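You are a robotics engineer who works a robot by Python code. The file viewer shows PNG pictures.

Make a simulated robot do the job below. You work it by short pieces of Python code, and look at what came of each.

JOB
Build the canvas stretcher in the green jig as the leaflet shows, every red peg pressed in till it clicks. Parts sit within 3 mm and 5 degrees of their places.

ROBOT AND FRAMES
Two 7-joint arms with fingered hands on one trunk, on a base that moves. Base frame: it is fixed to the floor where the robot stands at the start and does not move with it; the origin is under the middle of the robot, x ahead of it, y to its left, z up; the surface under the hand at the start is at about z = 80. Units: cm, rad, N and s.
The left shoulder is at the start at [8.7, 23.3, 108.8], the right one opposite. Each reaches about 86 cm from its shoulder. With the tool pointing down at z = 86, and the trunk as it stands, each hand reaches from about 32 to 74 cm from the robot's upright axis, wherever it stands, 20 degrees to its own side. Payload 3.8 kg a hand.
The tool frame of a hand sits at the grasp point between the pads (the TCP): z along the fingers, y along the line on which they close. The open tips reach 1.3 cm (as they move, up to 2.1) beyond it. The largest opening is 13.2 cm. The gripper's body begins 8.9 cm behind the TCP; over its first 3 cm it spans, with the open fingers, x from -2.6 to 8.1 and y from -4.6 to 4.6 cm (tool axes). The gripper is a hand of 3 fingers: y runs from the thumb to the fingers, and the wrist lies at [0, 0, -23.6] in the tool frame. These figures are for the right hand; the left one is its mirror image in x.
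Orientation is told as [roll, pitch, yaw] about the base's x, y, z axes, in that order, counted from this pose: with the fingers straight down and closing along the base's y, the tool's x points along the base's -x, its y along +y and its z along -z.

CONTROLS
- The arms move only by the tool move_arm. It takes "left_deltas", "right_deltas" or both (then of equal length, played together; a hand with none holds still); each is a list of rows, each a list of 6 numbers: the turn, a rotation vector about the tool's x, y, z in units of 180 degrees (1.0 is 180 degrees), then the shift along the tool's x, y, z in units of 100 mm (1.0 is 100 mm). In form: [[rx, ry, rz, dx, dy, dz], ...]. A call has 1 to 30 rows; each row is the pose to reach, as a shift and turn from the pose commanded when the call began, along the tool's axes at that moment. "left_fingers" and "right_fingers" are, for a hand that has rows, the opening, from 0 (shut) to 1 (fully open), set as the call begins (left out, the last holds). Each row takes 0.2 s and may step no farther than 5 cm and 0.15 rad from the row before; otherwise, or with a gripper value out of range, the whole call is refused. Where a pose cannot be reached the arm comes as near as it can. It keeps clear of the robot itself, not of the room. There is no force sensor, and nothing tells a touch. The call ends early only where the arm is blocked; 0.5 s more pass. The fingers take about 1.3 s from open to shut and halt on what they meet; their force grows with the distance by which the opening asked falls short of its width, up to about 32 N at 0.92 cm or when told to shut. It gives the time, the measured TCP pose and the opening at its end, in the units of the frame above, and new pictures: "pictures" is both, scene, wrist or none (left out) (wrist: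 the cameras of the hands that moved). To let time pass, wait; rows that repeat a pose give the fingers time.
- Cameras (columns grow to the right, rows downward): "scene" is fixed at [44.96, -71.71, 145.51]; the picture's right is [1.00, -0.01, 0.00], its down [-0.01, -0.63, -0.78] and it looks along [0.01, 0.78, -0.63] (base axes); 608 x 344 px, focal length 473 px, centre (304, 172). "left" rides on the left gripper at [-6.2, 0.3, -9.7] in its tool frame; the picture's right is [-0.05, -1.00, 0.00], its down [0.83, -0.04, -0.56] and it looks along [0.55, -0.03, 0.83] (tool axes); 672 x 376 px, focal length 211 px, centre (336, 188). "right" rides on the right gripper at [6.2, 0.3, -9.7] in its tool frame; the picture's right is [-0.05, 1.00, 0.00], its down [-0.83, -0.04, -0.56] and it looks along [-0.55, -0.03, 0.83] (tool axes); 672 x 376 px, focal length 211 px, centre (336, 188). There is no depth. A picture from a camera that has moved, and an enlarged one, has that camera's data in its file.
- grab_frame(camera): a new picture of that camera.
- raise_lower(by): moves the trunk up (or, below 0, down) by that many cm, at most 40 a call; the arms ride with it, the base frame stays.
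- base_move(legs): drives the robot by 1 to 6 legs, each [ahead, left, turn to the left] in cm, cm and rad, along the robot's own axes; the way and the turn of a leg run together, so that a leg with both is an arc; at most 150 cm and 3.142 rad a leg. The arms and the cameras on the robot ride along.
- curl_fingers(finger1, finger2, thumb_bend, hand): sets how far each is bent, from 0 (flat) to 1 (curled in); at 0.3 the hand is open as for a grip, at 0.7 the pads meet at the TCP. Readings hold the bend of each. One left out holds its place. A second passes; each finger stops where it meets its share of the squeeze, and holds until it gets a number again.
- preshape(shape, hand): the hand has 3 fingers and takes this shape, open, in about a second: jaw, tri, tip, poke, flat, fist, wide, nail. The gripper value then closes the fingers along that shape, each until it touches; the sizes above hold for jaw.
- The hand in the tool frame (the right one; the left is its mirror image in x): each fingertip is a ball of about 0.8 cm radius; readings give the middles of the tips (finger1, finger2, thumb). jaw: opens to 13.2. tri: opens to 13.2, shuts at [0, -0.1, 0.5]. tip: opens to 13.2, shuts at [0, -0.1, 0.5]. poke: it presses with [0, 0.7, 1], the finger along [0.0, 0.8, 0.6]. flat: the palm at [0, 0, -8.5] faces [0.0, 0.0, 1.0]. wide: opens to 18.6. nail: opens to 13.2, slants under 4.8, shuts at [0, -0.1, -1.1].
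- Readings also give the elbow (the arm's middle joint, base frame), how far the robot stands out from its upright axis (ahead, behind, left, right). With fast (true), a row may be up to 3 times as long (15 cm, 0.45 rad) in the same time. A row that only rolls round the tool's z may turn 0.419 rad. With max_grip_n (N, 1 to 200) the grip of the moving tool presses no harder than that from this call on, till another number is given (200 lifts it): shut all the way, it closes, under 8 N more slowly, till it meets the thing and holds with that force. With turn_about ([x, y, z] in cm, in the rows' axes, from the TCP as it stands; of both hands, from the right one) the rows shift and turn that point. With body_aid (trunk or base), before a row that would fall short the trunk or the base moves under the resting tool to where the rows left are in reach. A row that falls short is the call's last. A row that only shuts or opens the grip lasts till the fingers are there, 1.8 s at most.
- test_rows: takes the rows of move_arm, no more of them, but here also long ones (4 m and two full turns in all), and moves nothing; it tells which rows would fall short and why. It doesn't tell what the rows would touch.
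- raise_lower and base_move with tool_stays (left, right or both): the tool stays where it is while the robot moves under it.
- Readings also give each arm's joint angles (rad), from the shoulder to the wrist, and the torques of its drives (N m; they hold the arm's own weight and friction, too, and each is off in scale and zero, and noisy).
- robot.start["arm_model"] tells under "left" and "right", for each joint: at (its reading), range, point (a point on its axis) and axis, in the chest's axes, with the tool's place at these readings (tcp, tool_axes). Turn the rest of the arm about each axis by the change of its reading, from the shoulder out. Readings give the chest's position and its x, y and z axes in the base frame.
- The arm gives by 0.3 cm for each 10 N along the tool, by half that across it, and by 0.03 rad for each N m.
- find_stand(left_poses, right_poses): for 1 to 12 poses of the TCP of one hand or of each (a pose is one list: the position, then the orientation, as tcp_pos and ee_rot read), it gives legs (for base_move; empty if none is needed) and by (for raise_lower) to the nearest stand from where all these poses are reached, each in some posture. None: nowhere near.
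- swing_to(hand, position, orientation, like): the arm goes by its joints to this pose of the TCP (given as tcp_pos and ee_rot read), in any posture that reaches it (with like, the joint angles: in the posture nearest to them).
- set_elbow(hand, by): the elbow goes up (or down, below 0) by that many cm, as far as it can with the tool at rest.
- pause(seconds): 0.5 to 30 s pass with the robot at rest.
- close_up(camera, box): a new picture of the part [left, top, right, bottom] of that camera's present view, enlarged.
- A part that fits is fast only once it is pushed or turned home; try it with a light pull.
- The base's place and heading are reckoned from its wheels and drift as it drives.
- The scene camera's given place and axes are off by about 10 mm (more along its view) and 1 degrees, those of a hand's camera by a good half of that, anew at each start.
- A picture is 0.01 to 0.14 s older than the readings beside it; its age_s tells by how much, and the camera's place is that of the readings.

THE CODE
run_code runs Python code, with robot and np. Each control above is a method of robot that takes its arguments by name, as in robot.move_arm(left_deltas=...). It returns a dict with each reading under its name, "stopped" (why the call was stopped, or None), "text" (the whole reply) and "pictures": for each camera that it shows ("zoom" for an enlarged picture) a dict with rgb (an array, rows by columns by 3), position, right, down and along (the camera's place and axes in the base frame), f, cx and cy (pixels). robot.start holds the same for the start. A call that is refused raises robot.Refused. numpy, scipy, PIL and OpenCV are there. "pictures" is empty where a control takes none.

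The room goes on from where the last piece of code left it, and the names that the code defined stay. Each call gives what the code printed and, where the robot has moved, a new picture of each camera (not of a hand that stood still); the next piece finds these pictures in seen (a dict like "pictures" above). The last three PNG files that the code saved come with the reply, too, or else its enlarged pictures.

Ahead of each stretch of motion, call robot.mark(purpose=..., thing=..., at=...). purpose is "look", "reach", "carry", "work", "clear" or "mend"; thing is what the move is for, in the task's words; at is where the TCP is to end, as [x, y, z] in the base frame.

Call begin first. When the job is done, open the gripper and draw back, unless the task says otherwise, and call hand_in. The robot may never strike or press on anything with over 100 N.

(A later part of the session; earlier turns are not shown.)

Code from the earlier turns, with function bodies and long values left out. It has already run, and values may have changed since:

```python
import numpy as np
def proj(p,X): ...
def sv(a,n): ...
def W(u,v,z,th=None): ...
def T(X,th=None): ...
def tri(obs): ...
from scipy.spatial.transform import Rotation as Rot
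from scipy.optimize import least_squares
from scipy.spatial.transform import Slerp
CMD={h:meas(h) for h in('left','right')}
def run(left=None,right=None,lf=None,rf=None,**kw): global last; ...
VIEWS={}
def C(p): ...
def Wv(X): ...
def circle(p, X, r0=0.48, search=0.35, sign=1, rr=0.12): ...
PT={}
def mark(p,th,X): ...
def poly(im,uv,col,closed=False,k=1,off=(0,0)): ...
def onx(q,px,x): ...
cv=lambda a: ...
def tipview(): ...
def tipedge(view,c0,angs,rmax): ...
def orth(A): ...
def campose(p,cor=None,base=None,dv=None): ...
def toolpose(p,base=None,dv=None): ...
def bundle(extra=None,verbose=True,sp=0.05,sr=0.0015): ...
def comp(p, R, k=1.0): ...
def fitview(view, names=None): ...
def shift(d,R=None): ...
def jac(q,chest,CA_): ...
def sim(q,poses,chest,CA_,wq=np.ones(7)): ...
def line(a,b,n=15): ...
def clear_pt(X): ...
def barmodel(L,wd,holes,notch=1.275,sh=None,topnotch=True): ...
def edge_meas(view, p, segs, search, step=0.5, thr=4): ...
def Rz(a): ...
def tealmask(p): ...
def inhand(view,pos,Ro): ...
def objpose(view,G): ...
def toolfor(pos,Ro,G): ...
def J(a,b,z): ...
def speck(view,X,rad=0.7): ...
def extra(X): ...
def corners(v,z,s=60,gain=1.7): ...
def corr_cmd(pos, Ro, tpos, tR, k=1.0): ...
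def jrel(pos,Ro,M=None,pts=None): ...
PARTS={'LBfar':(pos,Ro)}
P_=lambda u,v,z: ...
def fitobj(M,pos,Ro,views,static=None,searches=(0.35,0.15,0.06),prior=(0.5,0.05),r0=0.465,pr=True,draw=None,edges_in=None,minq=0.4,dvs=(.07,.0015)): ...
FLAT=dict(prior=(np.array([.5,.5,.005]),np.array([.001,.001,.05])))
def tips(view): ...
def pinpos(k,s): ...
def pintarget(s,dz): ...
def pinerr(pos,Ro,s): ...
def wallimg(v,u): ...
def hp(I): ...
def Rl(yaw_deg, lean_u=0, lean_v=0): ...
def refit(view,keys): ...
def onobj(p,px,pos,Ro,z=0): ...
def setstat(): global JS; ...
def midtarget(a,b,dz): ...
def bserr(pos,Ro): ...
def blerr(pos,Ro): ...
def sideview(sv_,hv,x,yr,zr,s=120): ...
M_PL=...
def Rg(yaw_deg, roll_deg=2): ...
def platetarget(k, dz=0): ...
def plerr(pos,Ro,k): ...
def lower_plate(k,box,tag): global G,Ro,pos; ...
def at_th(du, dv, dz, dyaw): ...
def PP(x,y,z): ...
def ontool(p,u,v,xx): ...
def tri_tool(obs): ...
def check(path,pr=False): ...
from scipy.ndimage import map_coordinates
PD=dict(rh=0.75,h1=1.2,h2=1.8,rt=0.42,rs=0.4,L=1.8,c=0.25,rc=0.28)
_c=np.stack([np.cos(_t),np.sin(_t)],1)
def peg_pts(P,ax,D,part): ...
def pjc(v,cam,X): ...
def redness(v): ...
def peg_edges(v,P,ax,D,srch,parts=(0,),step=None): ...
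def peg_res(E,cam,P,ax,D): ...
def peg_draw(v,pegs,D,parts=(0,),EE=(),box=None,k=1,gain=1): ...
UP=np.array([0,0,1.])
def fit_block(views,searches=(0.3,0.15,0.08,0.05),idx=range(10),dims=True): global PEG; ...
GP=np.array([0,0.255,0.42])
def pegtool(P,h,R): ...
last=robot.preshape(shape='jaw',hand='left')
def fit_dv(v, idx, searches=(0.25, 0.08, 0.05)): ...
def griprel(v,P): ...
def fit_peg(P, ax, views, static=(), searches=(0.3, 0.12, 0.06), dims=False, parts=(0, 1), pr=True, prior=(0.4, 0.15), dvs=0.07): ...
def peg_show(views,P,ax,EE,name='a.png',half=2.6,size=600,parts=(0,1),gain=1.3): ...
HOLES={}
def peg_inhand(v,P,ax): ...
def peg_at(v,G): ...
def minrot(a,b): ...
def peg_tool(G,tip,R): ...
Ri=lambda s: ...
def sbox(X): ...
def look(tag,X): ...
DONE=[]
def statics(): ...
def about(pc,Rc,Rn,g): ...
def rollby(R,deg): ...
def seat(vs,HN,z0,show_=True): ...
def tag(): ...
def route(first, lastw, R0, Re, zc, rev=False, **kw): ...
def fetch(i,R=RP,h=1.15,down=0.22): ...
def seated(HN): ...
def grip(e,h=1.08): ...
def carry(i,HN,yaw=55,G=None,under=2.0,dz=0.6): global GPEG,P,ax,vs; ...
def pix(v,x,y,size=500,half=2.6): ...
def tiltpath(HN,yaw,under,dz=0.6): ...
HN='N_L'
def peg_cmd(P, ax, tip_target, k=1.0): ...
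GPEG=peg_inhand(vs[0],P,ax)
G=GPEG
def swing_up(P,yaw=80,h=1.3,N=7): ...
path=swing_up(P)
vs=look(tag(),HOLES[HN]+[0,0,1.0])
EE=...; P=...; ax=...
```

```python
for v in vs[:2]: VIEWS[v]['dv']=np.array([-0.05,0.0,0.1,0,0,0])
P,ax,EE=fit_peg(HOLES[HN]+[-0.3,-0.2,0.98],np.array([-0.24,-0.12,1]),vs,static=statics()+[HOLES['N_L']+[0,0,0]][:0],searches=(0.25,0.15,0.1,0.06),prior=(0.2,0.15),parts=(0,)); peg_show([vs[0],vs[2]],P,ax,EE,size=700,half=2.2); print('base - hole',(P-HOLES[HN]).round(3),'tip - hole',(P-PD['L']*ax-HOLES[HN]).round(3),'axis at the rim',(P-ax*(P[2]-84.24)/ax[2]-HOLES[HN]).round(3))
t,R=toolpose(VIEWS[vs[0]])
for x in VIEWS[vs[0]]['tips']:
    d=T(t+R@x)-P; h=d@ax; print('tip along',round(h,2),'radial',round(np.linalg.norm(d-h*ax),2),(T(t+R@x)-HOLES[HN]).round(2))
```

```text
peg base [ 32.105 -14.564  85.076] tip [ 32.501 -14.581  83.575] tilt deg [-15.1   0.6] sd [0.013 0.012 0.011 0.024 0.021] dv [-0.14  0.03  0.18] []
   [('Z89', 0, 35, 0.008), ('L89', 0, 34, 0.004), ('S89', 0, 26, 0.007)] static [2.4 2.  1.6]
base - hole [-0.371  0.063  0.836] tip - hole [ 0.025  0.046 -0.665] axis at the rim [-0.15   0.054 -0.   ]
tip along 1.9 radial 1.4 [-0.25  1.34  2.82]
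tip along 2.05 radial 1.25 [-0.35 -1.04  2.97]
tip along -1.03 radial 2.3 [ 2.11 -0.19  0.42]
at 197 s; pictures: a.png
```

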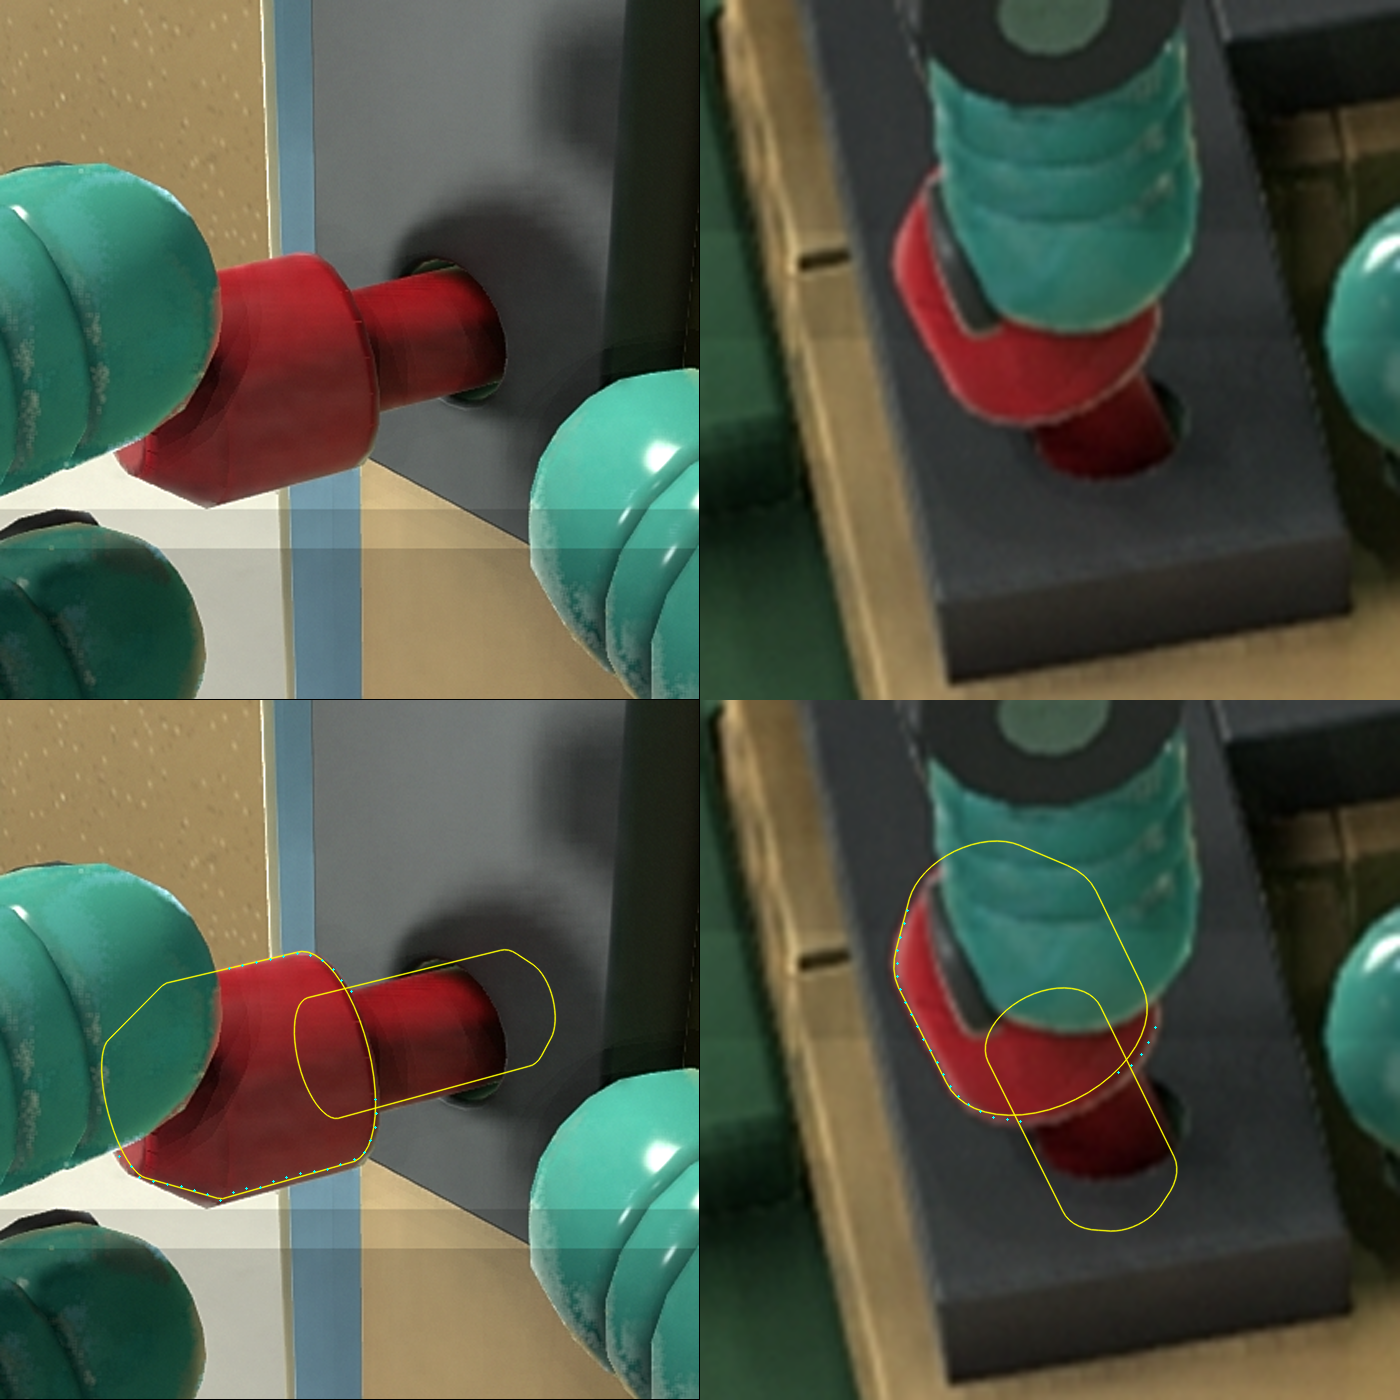

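```python
def pegdist(X,P,ax):
    d=X-P; h=d@ax; r=np.linalg.norm(d-h*ax); prof=np.array([(0,0),(0.7,0),(0.7,0.9),(0.44,1.32),(0,1.32)]); q=np.array([r,h]); best=9
    for a,b in zip(prof[:-1],prof[1:]):
        s=np.clip((q-a)@(b-a)/((b-a)@(b-a)),0,1); best=min(best,np.linalg.norm(q-a-s*(b-a)))
    return best-0.8
p0,R0=CMD['left']; off=p0-toolpose(VIEWS[vs[0]])[0]; Re=Rg(80,4); ce=Wv(HOLES[HN]+[-0.45,0.04,1.9]); cs=p0-off+R0@GP
sl=Slerp([0,1],Rot.from_matrix([R0,Re])); path=[]; N=8
for s in np.arange(1,N+1)/N:
    s2=s*s*(3-2*s)*0.45+0.55*s; R=sl(s2).as_matrix(); s3=min(1,s*1.4)
    c=cs*(1-s3)+ce*s3+[0,0,0.55*np.sin(np.pi*s)]
    path.append((c+off*(1-s2)+np.array([0,0,0.1])*s2-R@GP,R))
    print([round(float(pegdist(T(c+R@(np.array(x)-GP)),P,ax)),2) for x in([-1.2,1.85,0.5],[1.2,1.85,0.5],[0,-1.95,0.4])],round(T(c+R@(np.array([0,-1.95,0.4])-GP))[2]-84.24,2))
check(path)
mark('mend','red peg',path[-1][0]); run(left=path,lf=2.2/13.2)
vs=look(tag(),HOLES[HN]+[0,0,1.0])
P,ax,EE=fit_peg(P,ax,vs,static=statics(),searches=(0.25,0.15,0.1,0.06),prior=(0.2,0.15),parts=(0,)); peg_show([vs[0],vs[2]],P,ax,EE,size=600); print('base - hole',(P-HOLES[HN]).round(3))
e=griprel(vs[0],HOLES[HN])
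```

```text
[0.46, 0.47, 1.1] 0.62
[0.55, 0.56, 0.98] 0.95
[0.61, 0.63, 0.92] 1.26
[0.64, 0.65, 0.88] 1.52
[0.65, 0.66, 0.82] 1.71
[0.64, 0.66, 0.76] 1.82
[0.54, 0.56, 0.8] 1.83
[0.43, 0.45, 0.79] 1.77
check 8 {'shelf': 6.2, 'bracket': 12.6, 'leaflet': 12.4, 'wall': 23.5, 'joint': 0.11, 'err': 0} end elbow [ 55.3   6.1 110.7] [ 1.99  0.85 -1.26  2.41 -1.42  1.5   2.29]
left t 198.7 stopped None uvz [ 32.43 -14.71  86.43] cmd [ 32.31 -14.64  86.64] rpy [0.068, 0.0, 1.644] rot err [ 0.0001 -0.0018 -0.0023] open 2.24 elbow [ 55.4   5.9 110.7] q [1.993, 0.85, -1.262, 2.398, -1.428, 1.496, 2.278]
peg base [ 32.129 -14.583  85.06 ] tip [ 32.516 -14.592  83.557] tilt deg [-14.8   0.4] sd [0.009 0.012 0.009 0.014 0.017] dv [-0.04 -0.03  0.1 ] []
   [('Z90', 0, 46, 0.01), ('L90', 0, 48, 0.011), ('S90', 0, 54, 0.014)] static [2.9 8.5 4.  3.7 1.9]
base - hole [-0.348  0.044  0.819]
grip point - peg base [-0.37 -0.05  1.88] tips [[-1.78, 1.52, 1.92], [-2.2, -1.0, 1.94], [1.85, -0.38, 1.84]] radial [2.34, 2.42, 1.89]
at 199 s; pictures: scene, left, a.png
```

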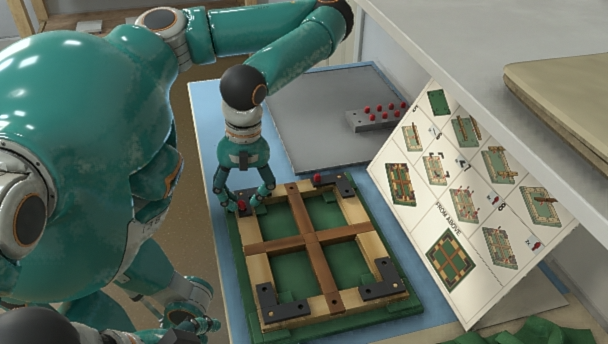

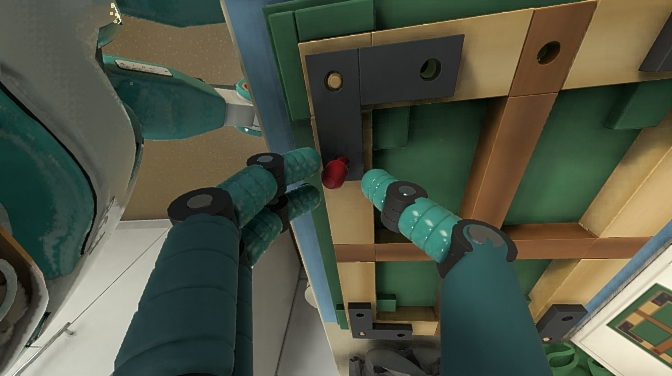

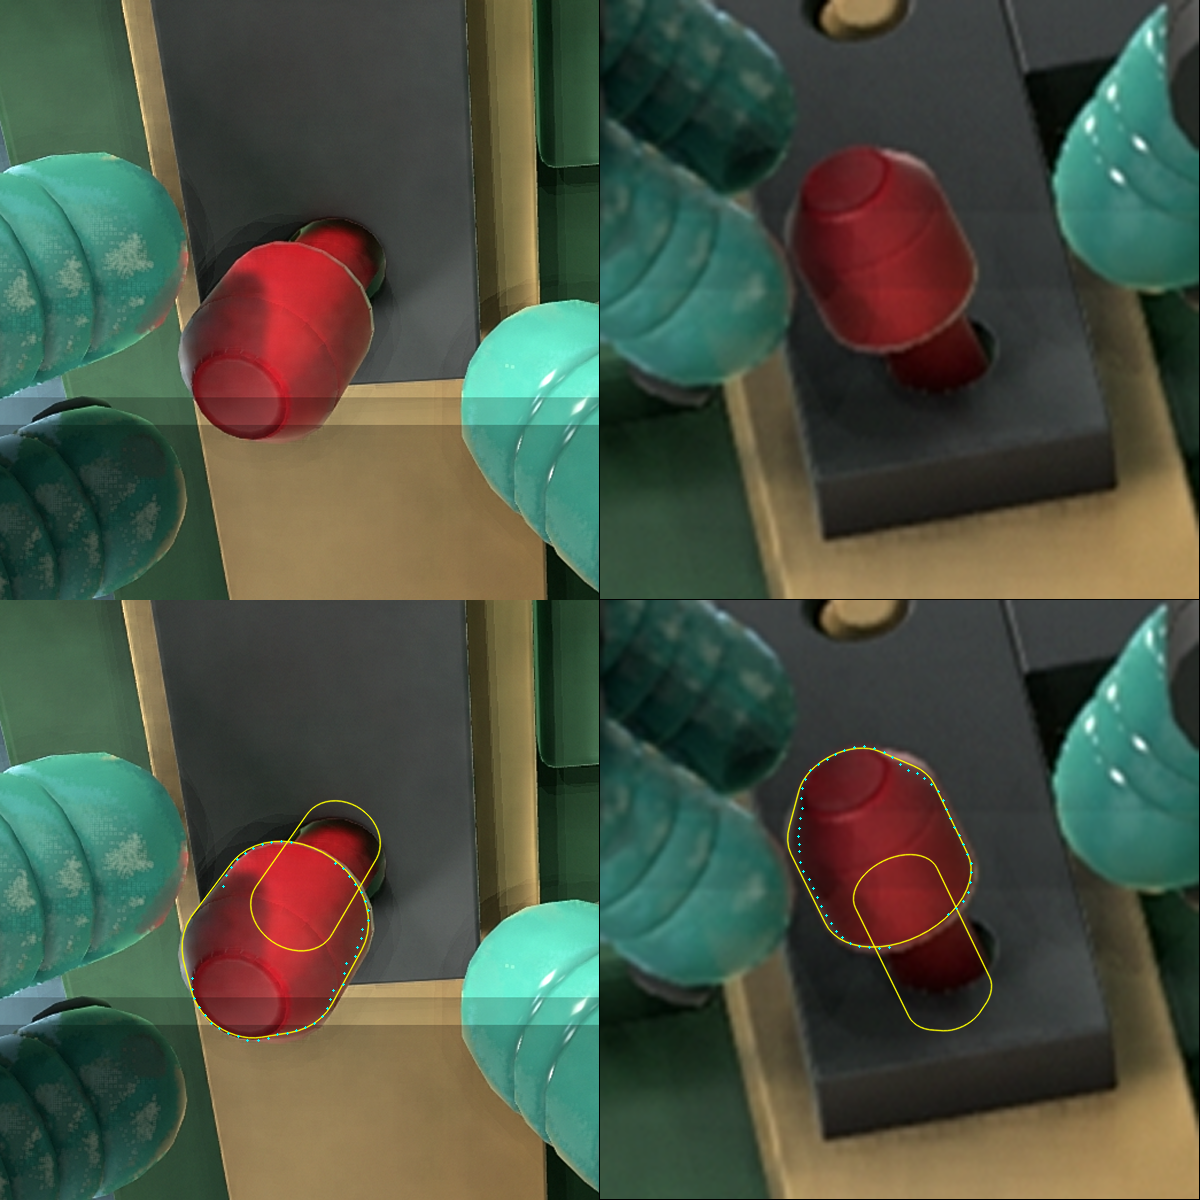

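```python
def plate_now(k,views,pr=True):
    pp,RR=fitobj(M_PL,*PARTS['P'+k],views,static=['BL_L','BL_R'],searches=(0.25,0.1,0.06),r0=0.47,pr=False,**FLAT); PARTS['P'+k]=(pp,RR)
    for n in {'FL':('F_L','SL_F'),'FR':('F_R','SR_F'),'NL':('N_L','SL_N'),'NR':('N_R','SR_N')}[k]:
        X=min([pp+RR@h for h in M_PL['holes']],key=lambda X:np.linalg.norm((X-PT[n])[:2])); HOLES[n]=X
        if pr: print(n,X.round(2),'plate - bar',(X-PT[n]).round(2))
plate_now('NL',vs[1:])
e=griprel(vs[0],np.r_[(HOLES[HN][:2]+PT[HN][:2])/2,84.24])
path=[shift((-e[0]*0.6,-e[1],-0.02)),shift((-e[0],-e[1],-0.05)),shift((-e[0],-e[1],-0.05))]
mark('mend','red peg',path[-1][0]); run(left=path,lf=0,max_grip_n=6); print(last['left_fingertips'])
vs=look(tag(),HOLES[HN]+[0,0,1.0])
P,ax,EE=fit_peg(HOLES[HN]+[0,0,0.8],UP,vs,static=statics(),searches=(0.2,0.15,0.1,0.06),prior=(0.15,0.1),parts=(0,)); peg_show([vs[0],vs[2]],P,ax,EE,size=600); print('base - hole',(P-HOLES[HN]).round(3))
e=griprel(vs[0],P)
```

```text
N_L [ 32.44 -14.63  84.24] plate - bar [-0.05  0.04  0.8 ]
SL_N [37.2  -9.98 84.24] plate - bar [-0.07 -0.04  0.8 ]
grip point - peg base [-0.37 -0.03  1.89] tips [[-1.77, 1.54, 1.92], [-2.2, -0.98, 1.94], [1.86, -0.36, 1.84]] radial [2.34, 2.4, 1.89]
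left t 199.7 stopped None uvz [ 32.62 -14.74  86.44] cmd [ 32.67 -14.6   86.59] rpy [0.07, 0.0, 1.642] rot err [-0.      0.0002 -0.0043] open 0.45 elbow [ 55.2   6.3 110.7] q [1.988, 0.859, -1.262, 2.396, -1.429, 1.496, 2.265]
[[-1.18, 1.37, 0.59], [1.14, 1.54, 0.51], [-0.03, -0.91, 0.39]]
peg base [ 32.575 -14.546  84.942] tip [ 32.664 -14.453  83.395] tilt deg [-3.3 -3.4] sd [0.02  0.033 0.029 0.035 0.049] dv [-0.01  0.1   0.03] []
   [('Z91', 0, 14, 0.024), ('L91', 0, 13, 0.026), ('S91', 0, 12, 0.014)] static [ 5.  15.2  2.7  3.8  3.4]
base - hole [0.132 0.082 0.704]
grip point - peg base [-0.22 -0.05  1.12] tips [[-1.11, 1.31, 1.03], [-1.69, -0.94, 1.12], [0.93, -0.22, 1.07]] radial [1.72, 1.93, 0.96]
at 200 s; pictures: scene, left, a.png
```

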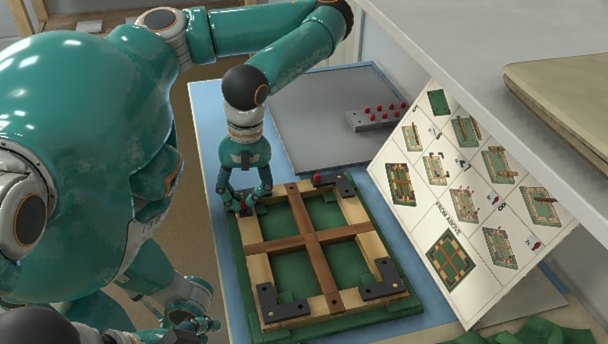

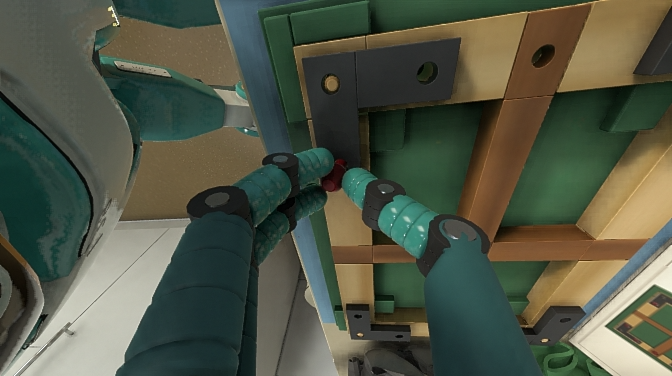

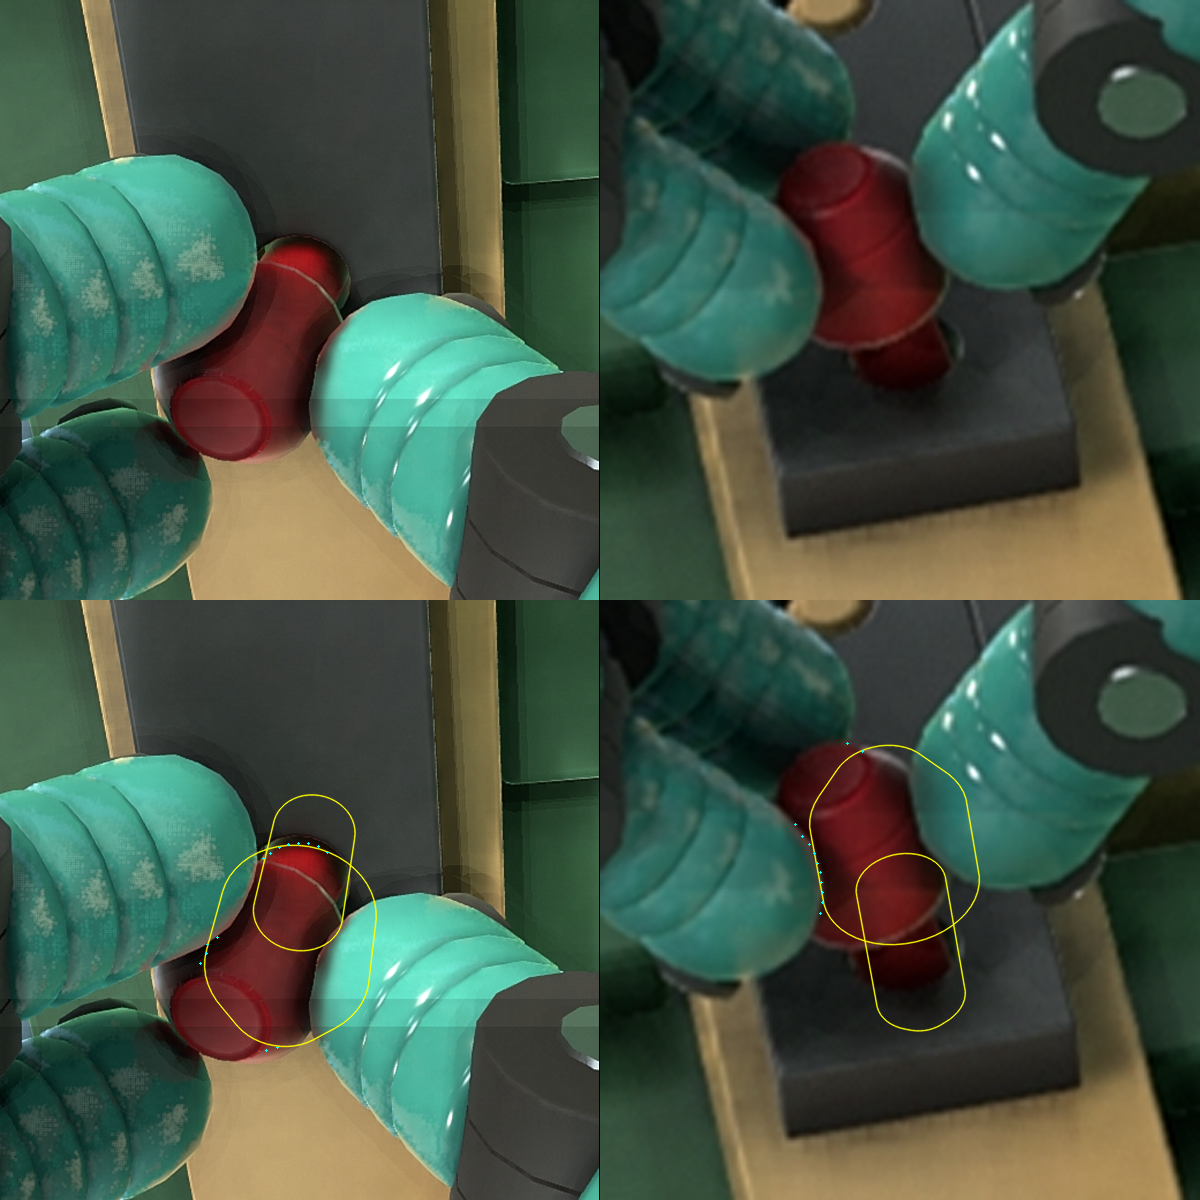

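```python
plate_now('NL',vs[1:])
ST=[HOLES[n] for n in('BL_L','SR_N','N_R','BL_R','SR_F')]
P,ax,EE=fit_peg(HOLES[HN]+[-0.27,0.03,0.82],np.array([-0.22,0,1]),vs,static=ST,searches=(0.2,0.15,0.1,0.06),prior=(0.15,0.1),parts=(0,)); peg_show([vs[0],vs[2]],P,ax,EE,size=600); print('base - hole',(P-HOLES[HN]).round(3),'tip - bar hole',(P-PD['L']*ax-PT[HN]).round(3))
e=griprel(vs[0],P)
sv(np.ascontiguousarray(VIEWS[vs[1]]['rgb'][:700,700:1900]),'b.png')
```

```text
N_L [ 32.53 -14.61  84.24] plate - bar [0.03 0.05 0.79]
SL_N [37.29 -9.98 84.24] plate - bar [ 0.02 -0.04  0.79]
peg base [ 32.149 -14.496  85.049] tip [ 32.287 -14.298  83.516] tilt deg [-5.2 -7.4] sd [0.015 0.028 0.013 0.02  0.034] dv [-0.02  0.11  0.04] []
   [('Z91', 0, 34, 0.025), ('L91', 0, 31, 0.019), ('S91', 0, 30, 0.035)] static [2.1 4.1 3. ]
base - hole [-0.379  0.119  0.813] tip - bar hole [-0.206  0.369  0.074]
grip point - peg base [ 0.2  -0.08  1.03] tips [[-0.7, 1.28, 0.94], [-1.27, -0.98, 1.03], [1.35, -0.26, 0.98]] radial [1.46, 1.6, 1.37]
at 200 s; pictures: a.png, b.png
```

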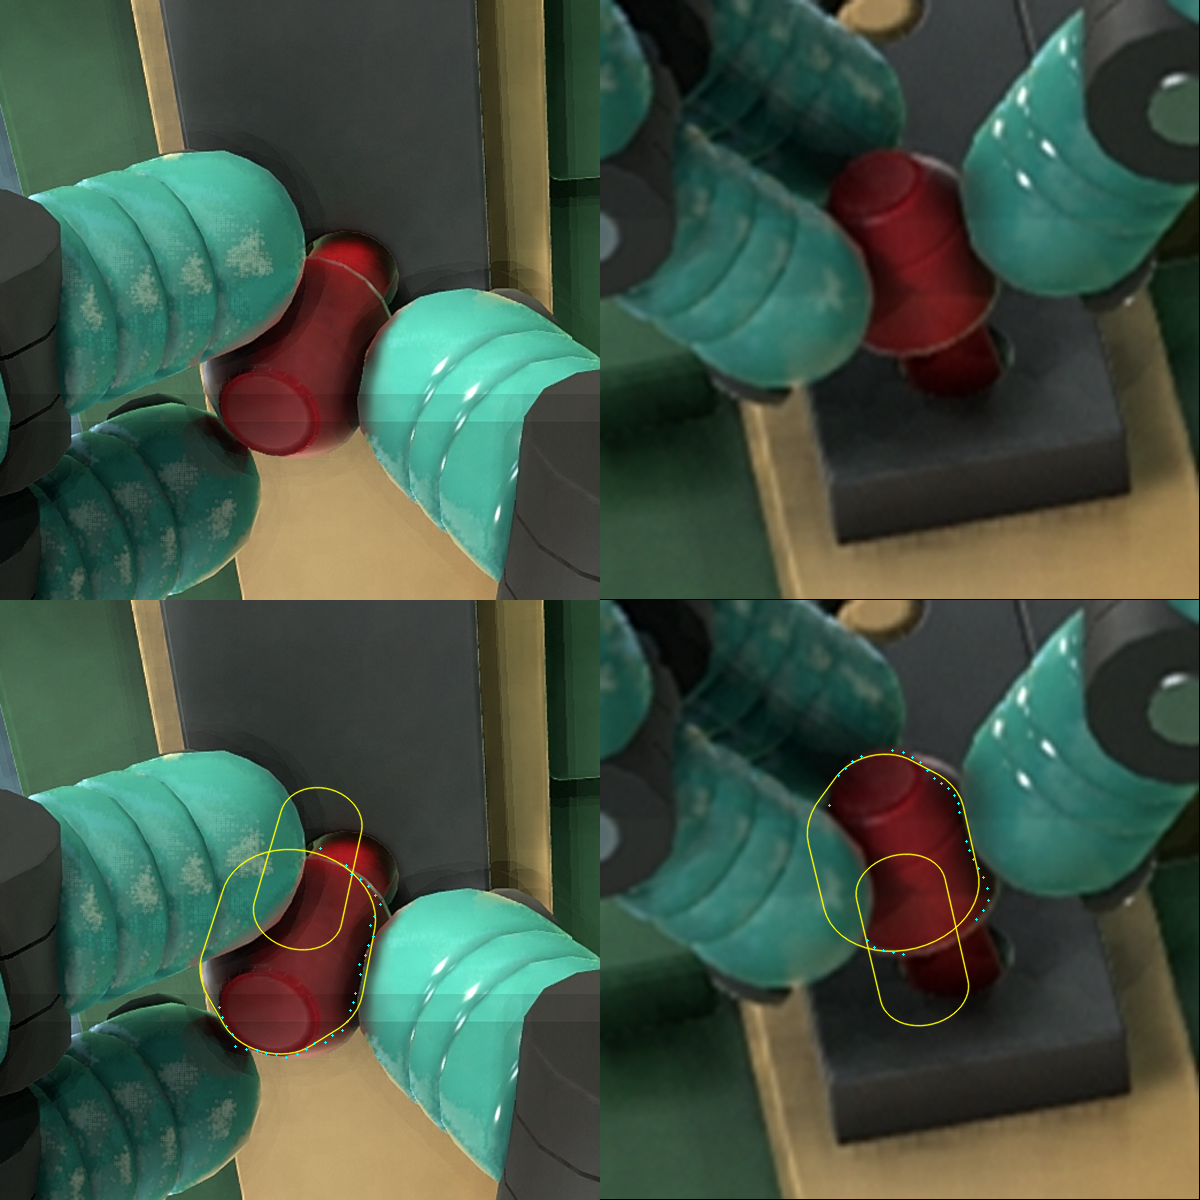

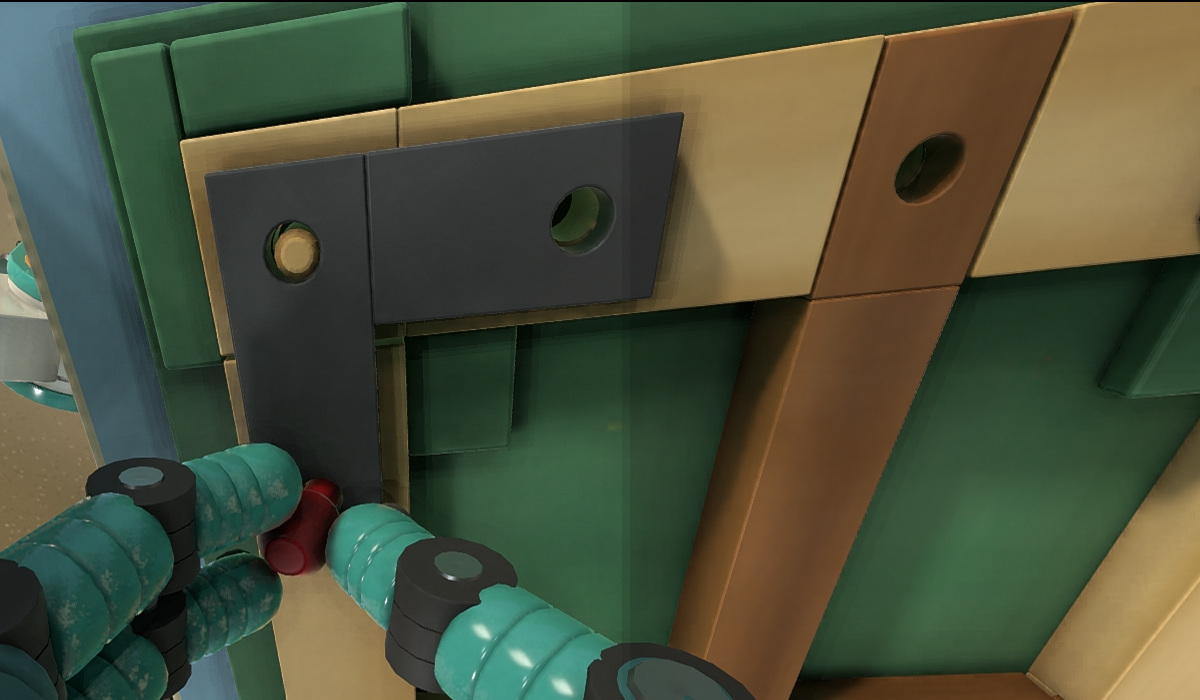

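```python
def topface(v,X,ax,srch=0.2):
    # centre of the flat top of a peg: the place round which the picture is most ring-like
    p=VIEWS[v]; cam=campose(p); redness(v); g=p.setdefault('lum',np.log(p['sm'].sum(2)+30)); e1=np.cross([0,1,0],ax); e1/=np.linalg.norm(e1); e2=np.cross(ax,e1)
    rr=np.arange(0.26,0.47,0.015); ring=(_c[:,None,:1]*e1+_c[:,None,1:]*e2)*rr[None,:,None]
    def score(a,b):
        uv=pjc(v,cam,X+a*e1+b*e2+ring); I=map_coordinates(g,[uv[...,1],uv[...,0]],order=1); Rr=map_coordinates(p['red'],[uv[...,1],uv[...,0]],order=1)
        d=np.sqrt(np.diff(I,axis=1)**2+(1.5*np.diff(Rr,axis=1))**2); d=np.minimum(d,0.08); pr=np.sqrt(d).mean(0)
        return pr[5:11].max()+0.5*pr[5:11].mean()-pr[:3].mean()
    best=(0,0)
    for st,w in((0.03,srch),(0.008,0.032)):
        gs=np.arange(-w,w+1e-6,st); S=[(score(best[0]+a,best[1]+b),best[0]+a,best[1]+b) for a in gs for b in gs]; m=max(S); best=m[1:]
    return pjc(v,cam,X+best[0]*e1+best[1]*e2),m[0]
def pegtop(vs,X,ax=UP,srch=0.25,draw='b.png'):
    for s in(srch,0.06):
        ob=[(C(v),*topface(v,X,ax,s)[0]) for v in(vs[0],vs[2])]; Xn,e=tri(ob); X=T(Xn)
    if draw:
        out=[]
        for v,(p,a,b) in zip((vs[0],vs[2]),ob):
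            cam=campose(VIEWS[v]); k=p['f']/((Wv(X)-cam[0])@cam[1][:,2]); h=1.6*k; im,f=peg_draw(v,[],PD,box=[a-h,b-h*0.8,a+h,b+h*1.2],k=250/h,gain=1.4)
            e1=np.cross([0,1,0],ax); e1/=np.linalg.norm(e1); e2=np.cross(ax,e1); poly(im,f(pjc(v,cam,X+0.39*(_c[:,:1]*e1+_c[:,1:]*e2))),(255,255,0))
            o=np.zeros((500,500,3),np.uint8); im=im[:500,:500]; o[:im.shape[0],:im.shape[1]]=im; out.append(o)
        sv(np.hstack(out),draw)
    return X,float(np.abs(e).max())
VIEWS[vs[0]]['dv']=VIEWS[vs[1]]['dv']=np.array([-0.02,0.11,0.04,0,0,0])
X,err=pegtop(vs,HOLES[HN]+[-0.6,0,2.1],np.array([-0.22,0,0.975])); print((X-HOLES[HN]).round(3),err)
for tg,hn,z in(('80','SL_F',0.05),('79','SL_F',0.24),('78','SL_F',0.55)):
    X_,err=pegtop(['Z'+tg,'L'+tg,'S'+tg],HOLES[hn]+[0,0,z+1.3],draw='a.png'); print(tg,(X_-HOLES[hn]).round(3),round(err,1))
```

```text
[-0.521  0.009  2.191] 0.5
80 [-0.09  -0.004  1.43 ] 1.0
79 [-0.097 -0.01   1.629] 1.1
78 [-0.034  0.033  1.942] 1.2
at 200 s; pictures: b.png, a.png
```

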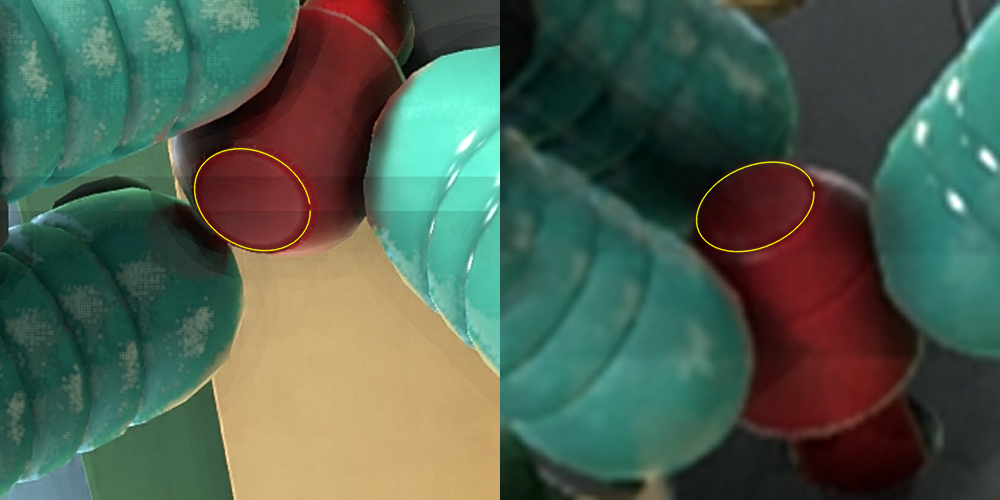

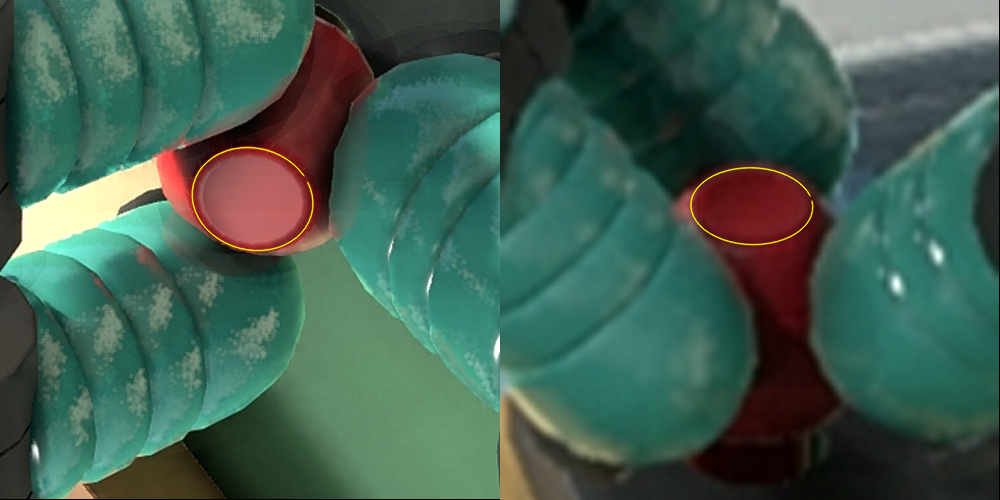

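```python
pc,Rc=CMD['left']; off=pc-toolpose(VIEWS[vs[0]])[0]; piv=Wv(HOLES[HN]+[0,0,-0.35])+off; g_=Rc.T@(piv-pc); path=[]
for a_,dz in((4,0),(8.5,-0.03),(11,-0.15),(11,-0.4),(9.5,-0.62)):
    Rn=Rot.from_rotvec(W(0,np.radians(a_),0)).as_matrix()@Rc; path.append((about(pc,Rc,Rn,g_)+W(-0.02,-0.03,dz),Rn))
print([T(p).round(2) for p,R in path]); check(path)
mark('work','red peg',path[-1][0]); run(left=path,lf=0,max_grip_n=8); print(last['left_fingertips'])
def state(HN,z,k=None,draw='b.png'):
    # height of the peg's head over its seat, from the flat top
    global vs
    vs=look(tag(),HOLES[HN]+[0,0,1.0])
    fit_static(vs,HN); X,err=pegtop(vs,HOLES[HN]+[0,0,z+1.385],srch=0.36,draw=draw); t,R=toolpose(VIEWS[vs[0]]); base=X-[0,0,1.385]
    print('proud',(base-HOLES[HN]).round(3),'px',round(err,1),'give',round((t-CMD['left'][0])[2],2),'tips over the seat',[round(float(T(t+R@x)[2]-HOLES[HN][2]),2) for x in VIEWS[vs[0]]['tips']],'grip point',(T(t+R@GP)-HOLES[HN]).round(2))
    return base
def fit_static(vs,HN):
    v=vs[1]; x=np.zeros(3)
    for s in(0.3,0.12):
        p=C(v); H,Wd=p['rgb'].shape[:2]; SM=[]
        for n,X in HOLES.items():
            uv=proj(p,Wv(X))
            if n in DONE or n==HN or (Wv(X)-p['position'])@p['along']<2 or not(20<uv[0]<Wd-20 and 20<uv[1]<H-20): continue
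            c,r,q,sd=circle(p,X,0.467,s,rr=0.04)
            if q>0.4 and sd<0.022 and abs(r-0.467)<0.035: SM.append((X,proj(p,Wv(c)),0.7))
        EE=[(X,e) for X in SEAT.values() for e in peg_edges(v,X,UP,PD,s*0.7) if len(e[2])>25]
        def f(x):
            cam=campose(VIEWS[v],dv=np.r_[x,0,0,0]); r=[(pjc(v,cam,X)-uv)/w for X,uv,w in SM]+[peg_res(e,cam,X,UP,PD)/3 for X,e in EE]
            r=np.concatenate(r) if r else np.zeros(0); return np.r_[np.sign(r)*2*np.sqrt(np.log1p((r/2)**2)),(x-[0,0.04,0.06])/0.07]
        x=least_squares(f,x,max_nfev=12).x
        for w in vs[:2]: VIEWS[w]['dv']=np.r_[x,0,0,0]
    print('  dv',x.round(2),len(SM),len(EE),end='  ')
SEAT={'SL_F':HOLES['SL_F']+[-0.02,0.01,0.055]}
base=state(HN,0.5)
```

```text
[array([ 32.83, -14.63,  86.58]), array([ 33.03, -14.63,  86.52]), array([ 33.14, -14.63,  86.38]), array([ 33.14, -14.63,  86.13]), array([ 33.08, -14.63,  85.92])]
check 5 {'shelf': 6.9, 'bracket': 12.4, 'leaflet': 15.2, 'wall': 23.5, 'joint': 0.14, 'err': 0} end elbow [ 55.7   9.6 108.6] [ 1.89  0.94 -1.23  2.33 -1.34  1.43  2.09]
left t 201.0 stopped None uvz [ 33.1  -14.77  85.89] cmd [ 33.08 -14.63  85.92] rpy [0.239, 0.028, 1.647] rot err [ 0.0002  0.0059 -0.0018] open 0.46 elbow [ 55.7   9.6 108.6] q [1.887, 0.937, -1.22, 2.318, -1.335, 1.438, 2.079]
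[[-1.25, 0.88, 0.48], [1.22, 1.27, 0.48], [-0.02, -0.83, 0.32]]
  dv [0.01 0.08 0.17] 5 0  proud [ 0.029 -0.087  0.66 ] px 0.9 give 0.14 tips over the seat [1.53, 1.69, 1.31] grip point [ 0.25 -0.03  1.47]
at 201 s; pictures: scene, left, b.png
```

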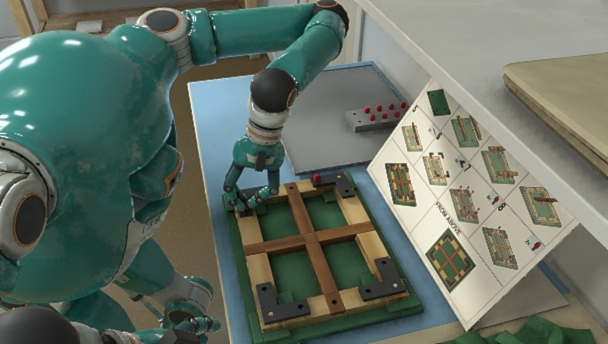

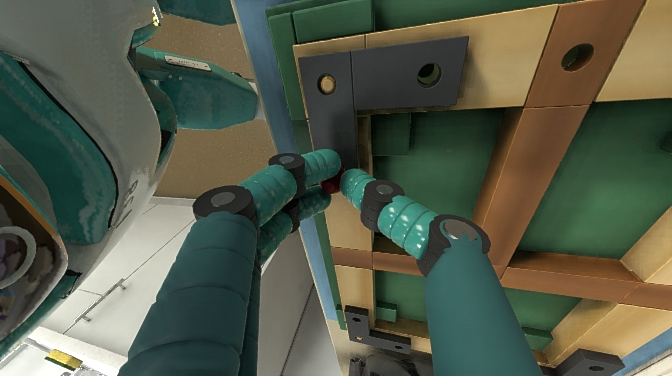

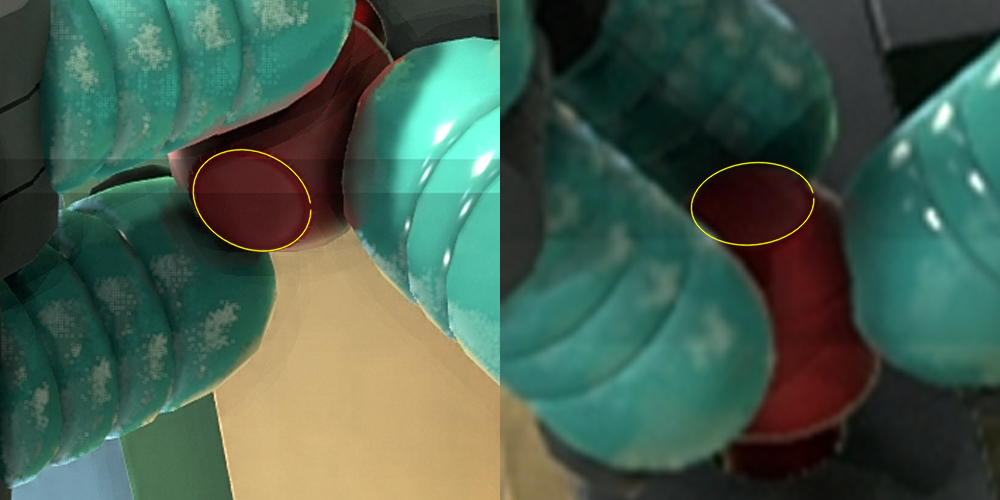

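```python
def press(base,HN,give=0.85,slip=0.08,Re=None,N=4):
    pc,Rc=CMD['left']; t,R=toolpose(VIEWS[vs[0]]); c=Wv(base+[0,0,0.9]); g_=R.T@(c-t)
    Re=Rc if Re is None else Re; sl=Slerp([0,1],Rot.from_matrix([Rc,Re]))
    dz=(base[2]-HOLES[HN][2])+slip+give-(t-pc)[2]; d=(np.r_[(HOLES[HN][:2]+PT[HN][:2])/2,0]-[base[0],base[1],0]+[-0.03,0,0])*0.6; path=[]
    for s in np.arange(1,N+1)/N:
        Rn=sl(min(1,s*1.35)).as_matrix(); path.append((about(pc,Rc,Rn,g_)+W(*d)*min(1,2*s)-[0,0,dz*s**1.15],Rn))
    mark('work','red peg',path[-1][0]); run(left=path,lf=0,max_grip_n=16); print(last['left_fingertips'],np.round(last['left_joint torques'],1))
    return state(HN,0.03)
base=press(base,HN,Re=Rg(80,5))
```

```text
left t 202.1 stopped None uvz [ 33.13 -14.93  85.25] cmd [ 32.99 -14.6   84.55] rpy [0.084, 0.009, 1.647] rot err [-0.0087 -0.0039  0.0008] open 0.55 elbow [ 55.7   7.  109.5] q [1.946, 0.867, -1.272, 2.384, -1.464, 1.485, 2.236]
[[-1.13, 0.13, 0.09], [1.17, 1.33, 0.38], [-0.04, -0.43, 0.03]] [ 6.5  0.4 -0.1  0.6  0.7 -0.6  0. ]
  dv [0.   0.12 0.07] 5 0  proud [-0.243 -0.102  0.338] px 0.2 give 0.77 tips over the seat [1.0, 0.83, 1.02] grip point [ 0.35 -0.16  0.69]
at 202 s; pictures: scene, left, b.png
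```

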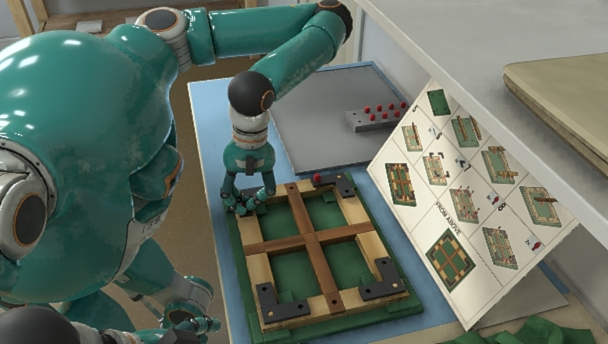

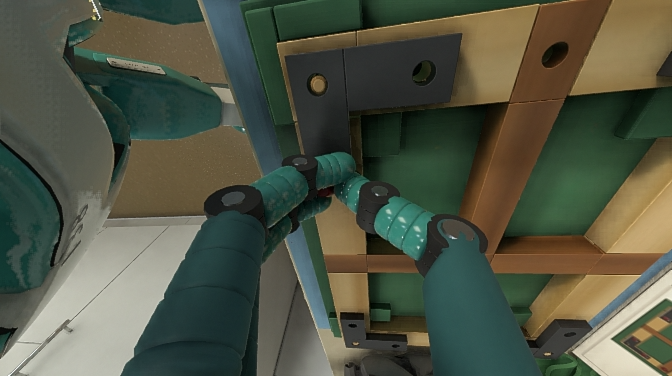

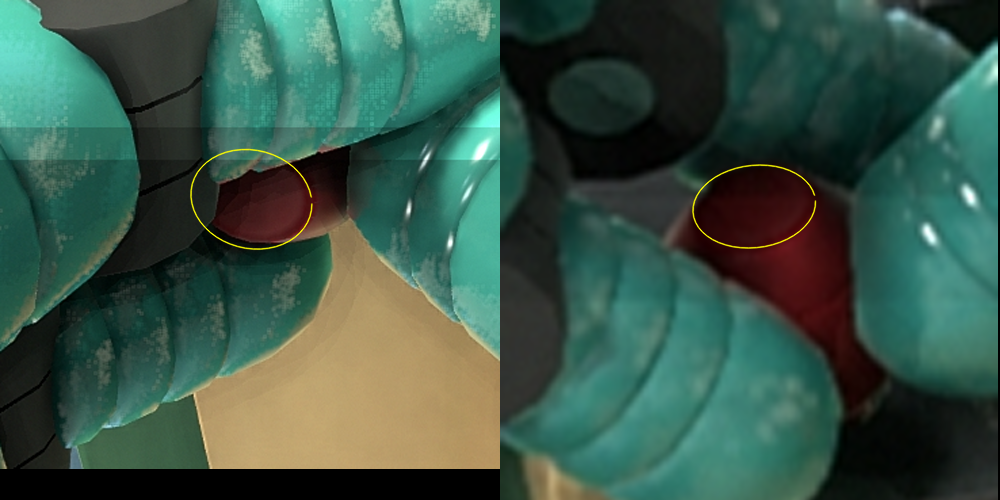

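```python
pc,Rc=CMD['left']; t,R=toolpose(VIEWS[vs[0]]); Rn=Rg(80,3); hc=np.r_[(HOLES[HN][:2]+PT[HN][:2])/2,84.24]
pe=pegtool(hc+[-0.06,0.05,0],0.33+1.5,Rn)
path=[(pc+[0,0,0.55],Rc),(pc+[0,0,0.8],Rc),((pc+[0,0,0.8])*0.4+pe*0.6,Rn),(pe,Rn)]
mark('mend','red peg',pe); run(left=path,lf=1.5/13.2,max_grip_n=200); print(last['left_fingertips'])
base=state(HN,0.3)
P,ax,EE=fit_peg(base,UP,vs,static=ST,searches=(0.15,0.1,0.06),prior=(0.1,0.1),parts=(0,)); peg_show([vs[0],vs[2]],P,ax,EE,size=500); print('base - hole',(P-HOLES[HN]).round(3))
plate_now('NL',vs[1:])
```

```text
left t 203.4 stopped None uvz [ 32.8  -14.55  86.26] cmd [ 32.72 -14.64  86.48] rpy [0.052, -0.004, 1.647] rot err [ 0.004  -0.0001  0.0007] open 1.68 elbow [ 55.1   6.  111.1] q [2.005, 0.855, -1.274, 2.403, -1.436, 1.497, 2.283]
[[-1.21, 2.47, 0.65], [1.26, 1.61, 0.62], [-0.02, -1.77, 0.49]]
  dv [0.   0.04 0.06] 0 0  proud [-0.4    0.189  0.287] px 1.5 give -0.16 tips over the seat [1.57, 1.54, 1.5] grip point [0.01 0.16 1.68]
peg base [ 32.154 -14.455  84.526] tip [ 32.201 -14.392  82.975] tilt deg [-1.7 -2.3] sd [0.011 0.034 0.025 0.014 0.019] dv [0.   0.08 0.23] []
   [('Z94', 0, 45, 0.007), ('L94', 0, 56, 0.011), ('S94', 0, 42, 0.014)] static [ 8.7 11.7]
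base - hole [-0.373  0.16   0.289]
N_L [ 32.88 -14.63  84.24] plate - bar [0.39 0.03 0.8 ]
SL_N [37.56 -9.91 84.24] plate - bar [0.29 0.03 0.8 ]
at 203 s; pictures: scene, left, b.png, a.png
```

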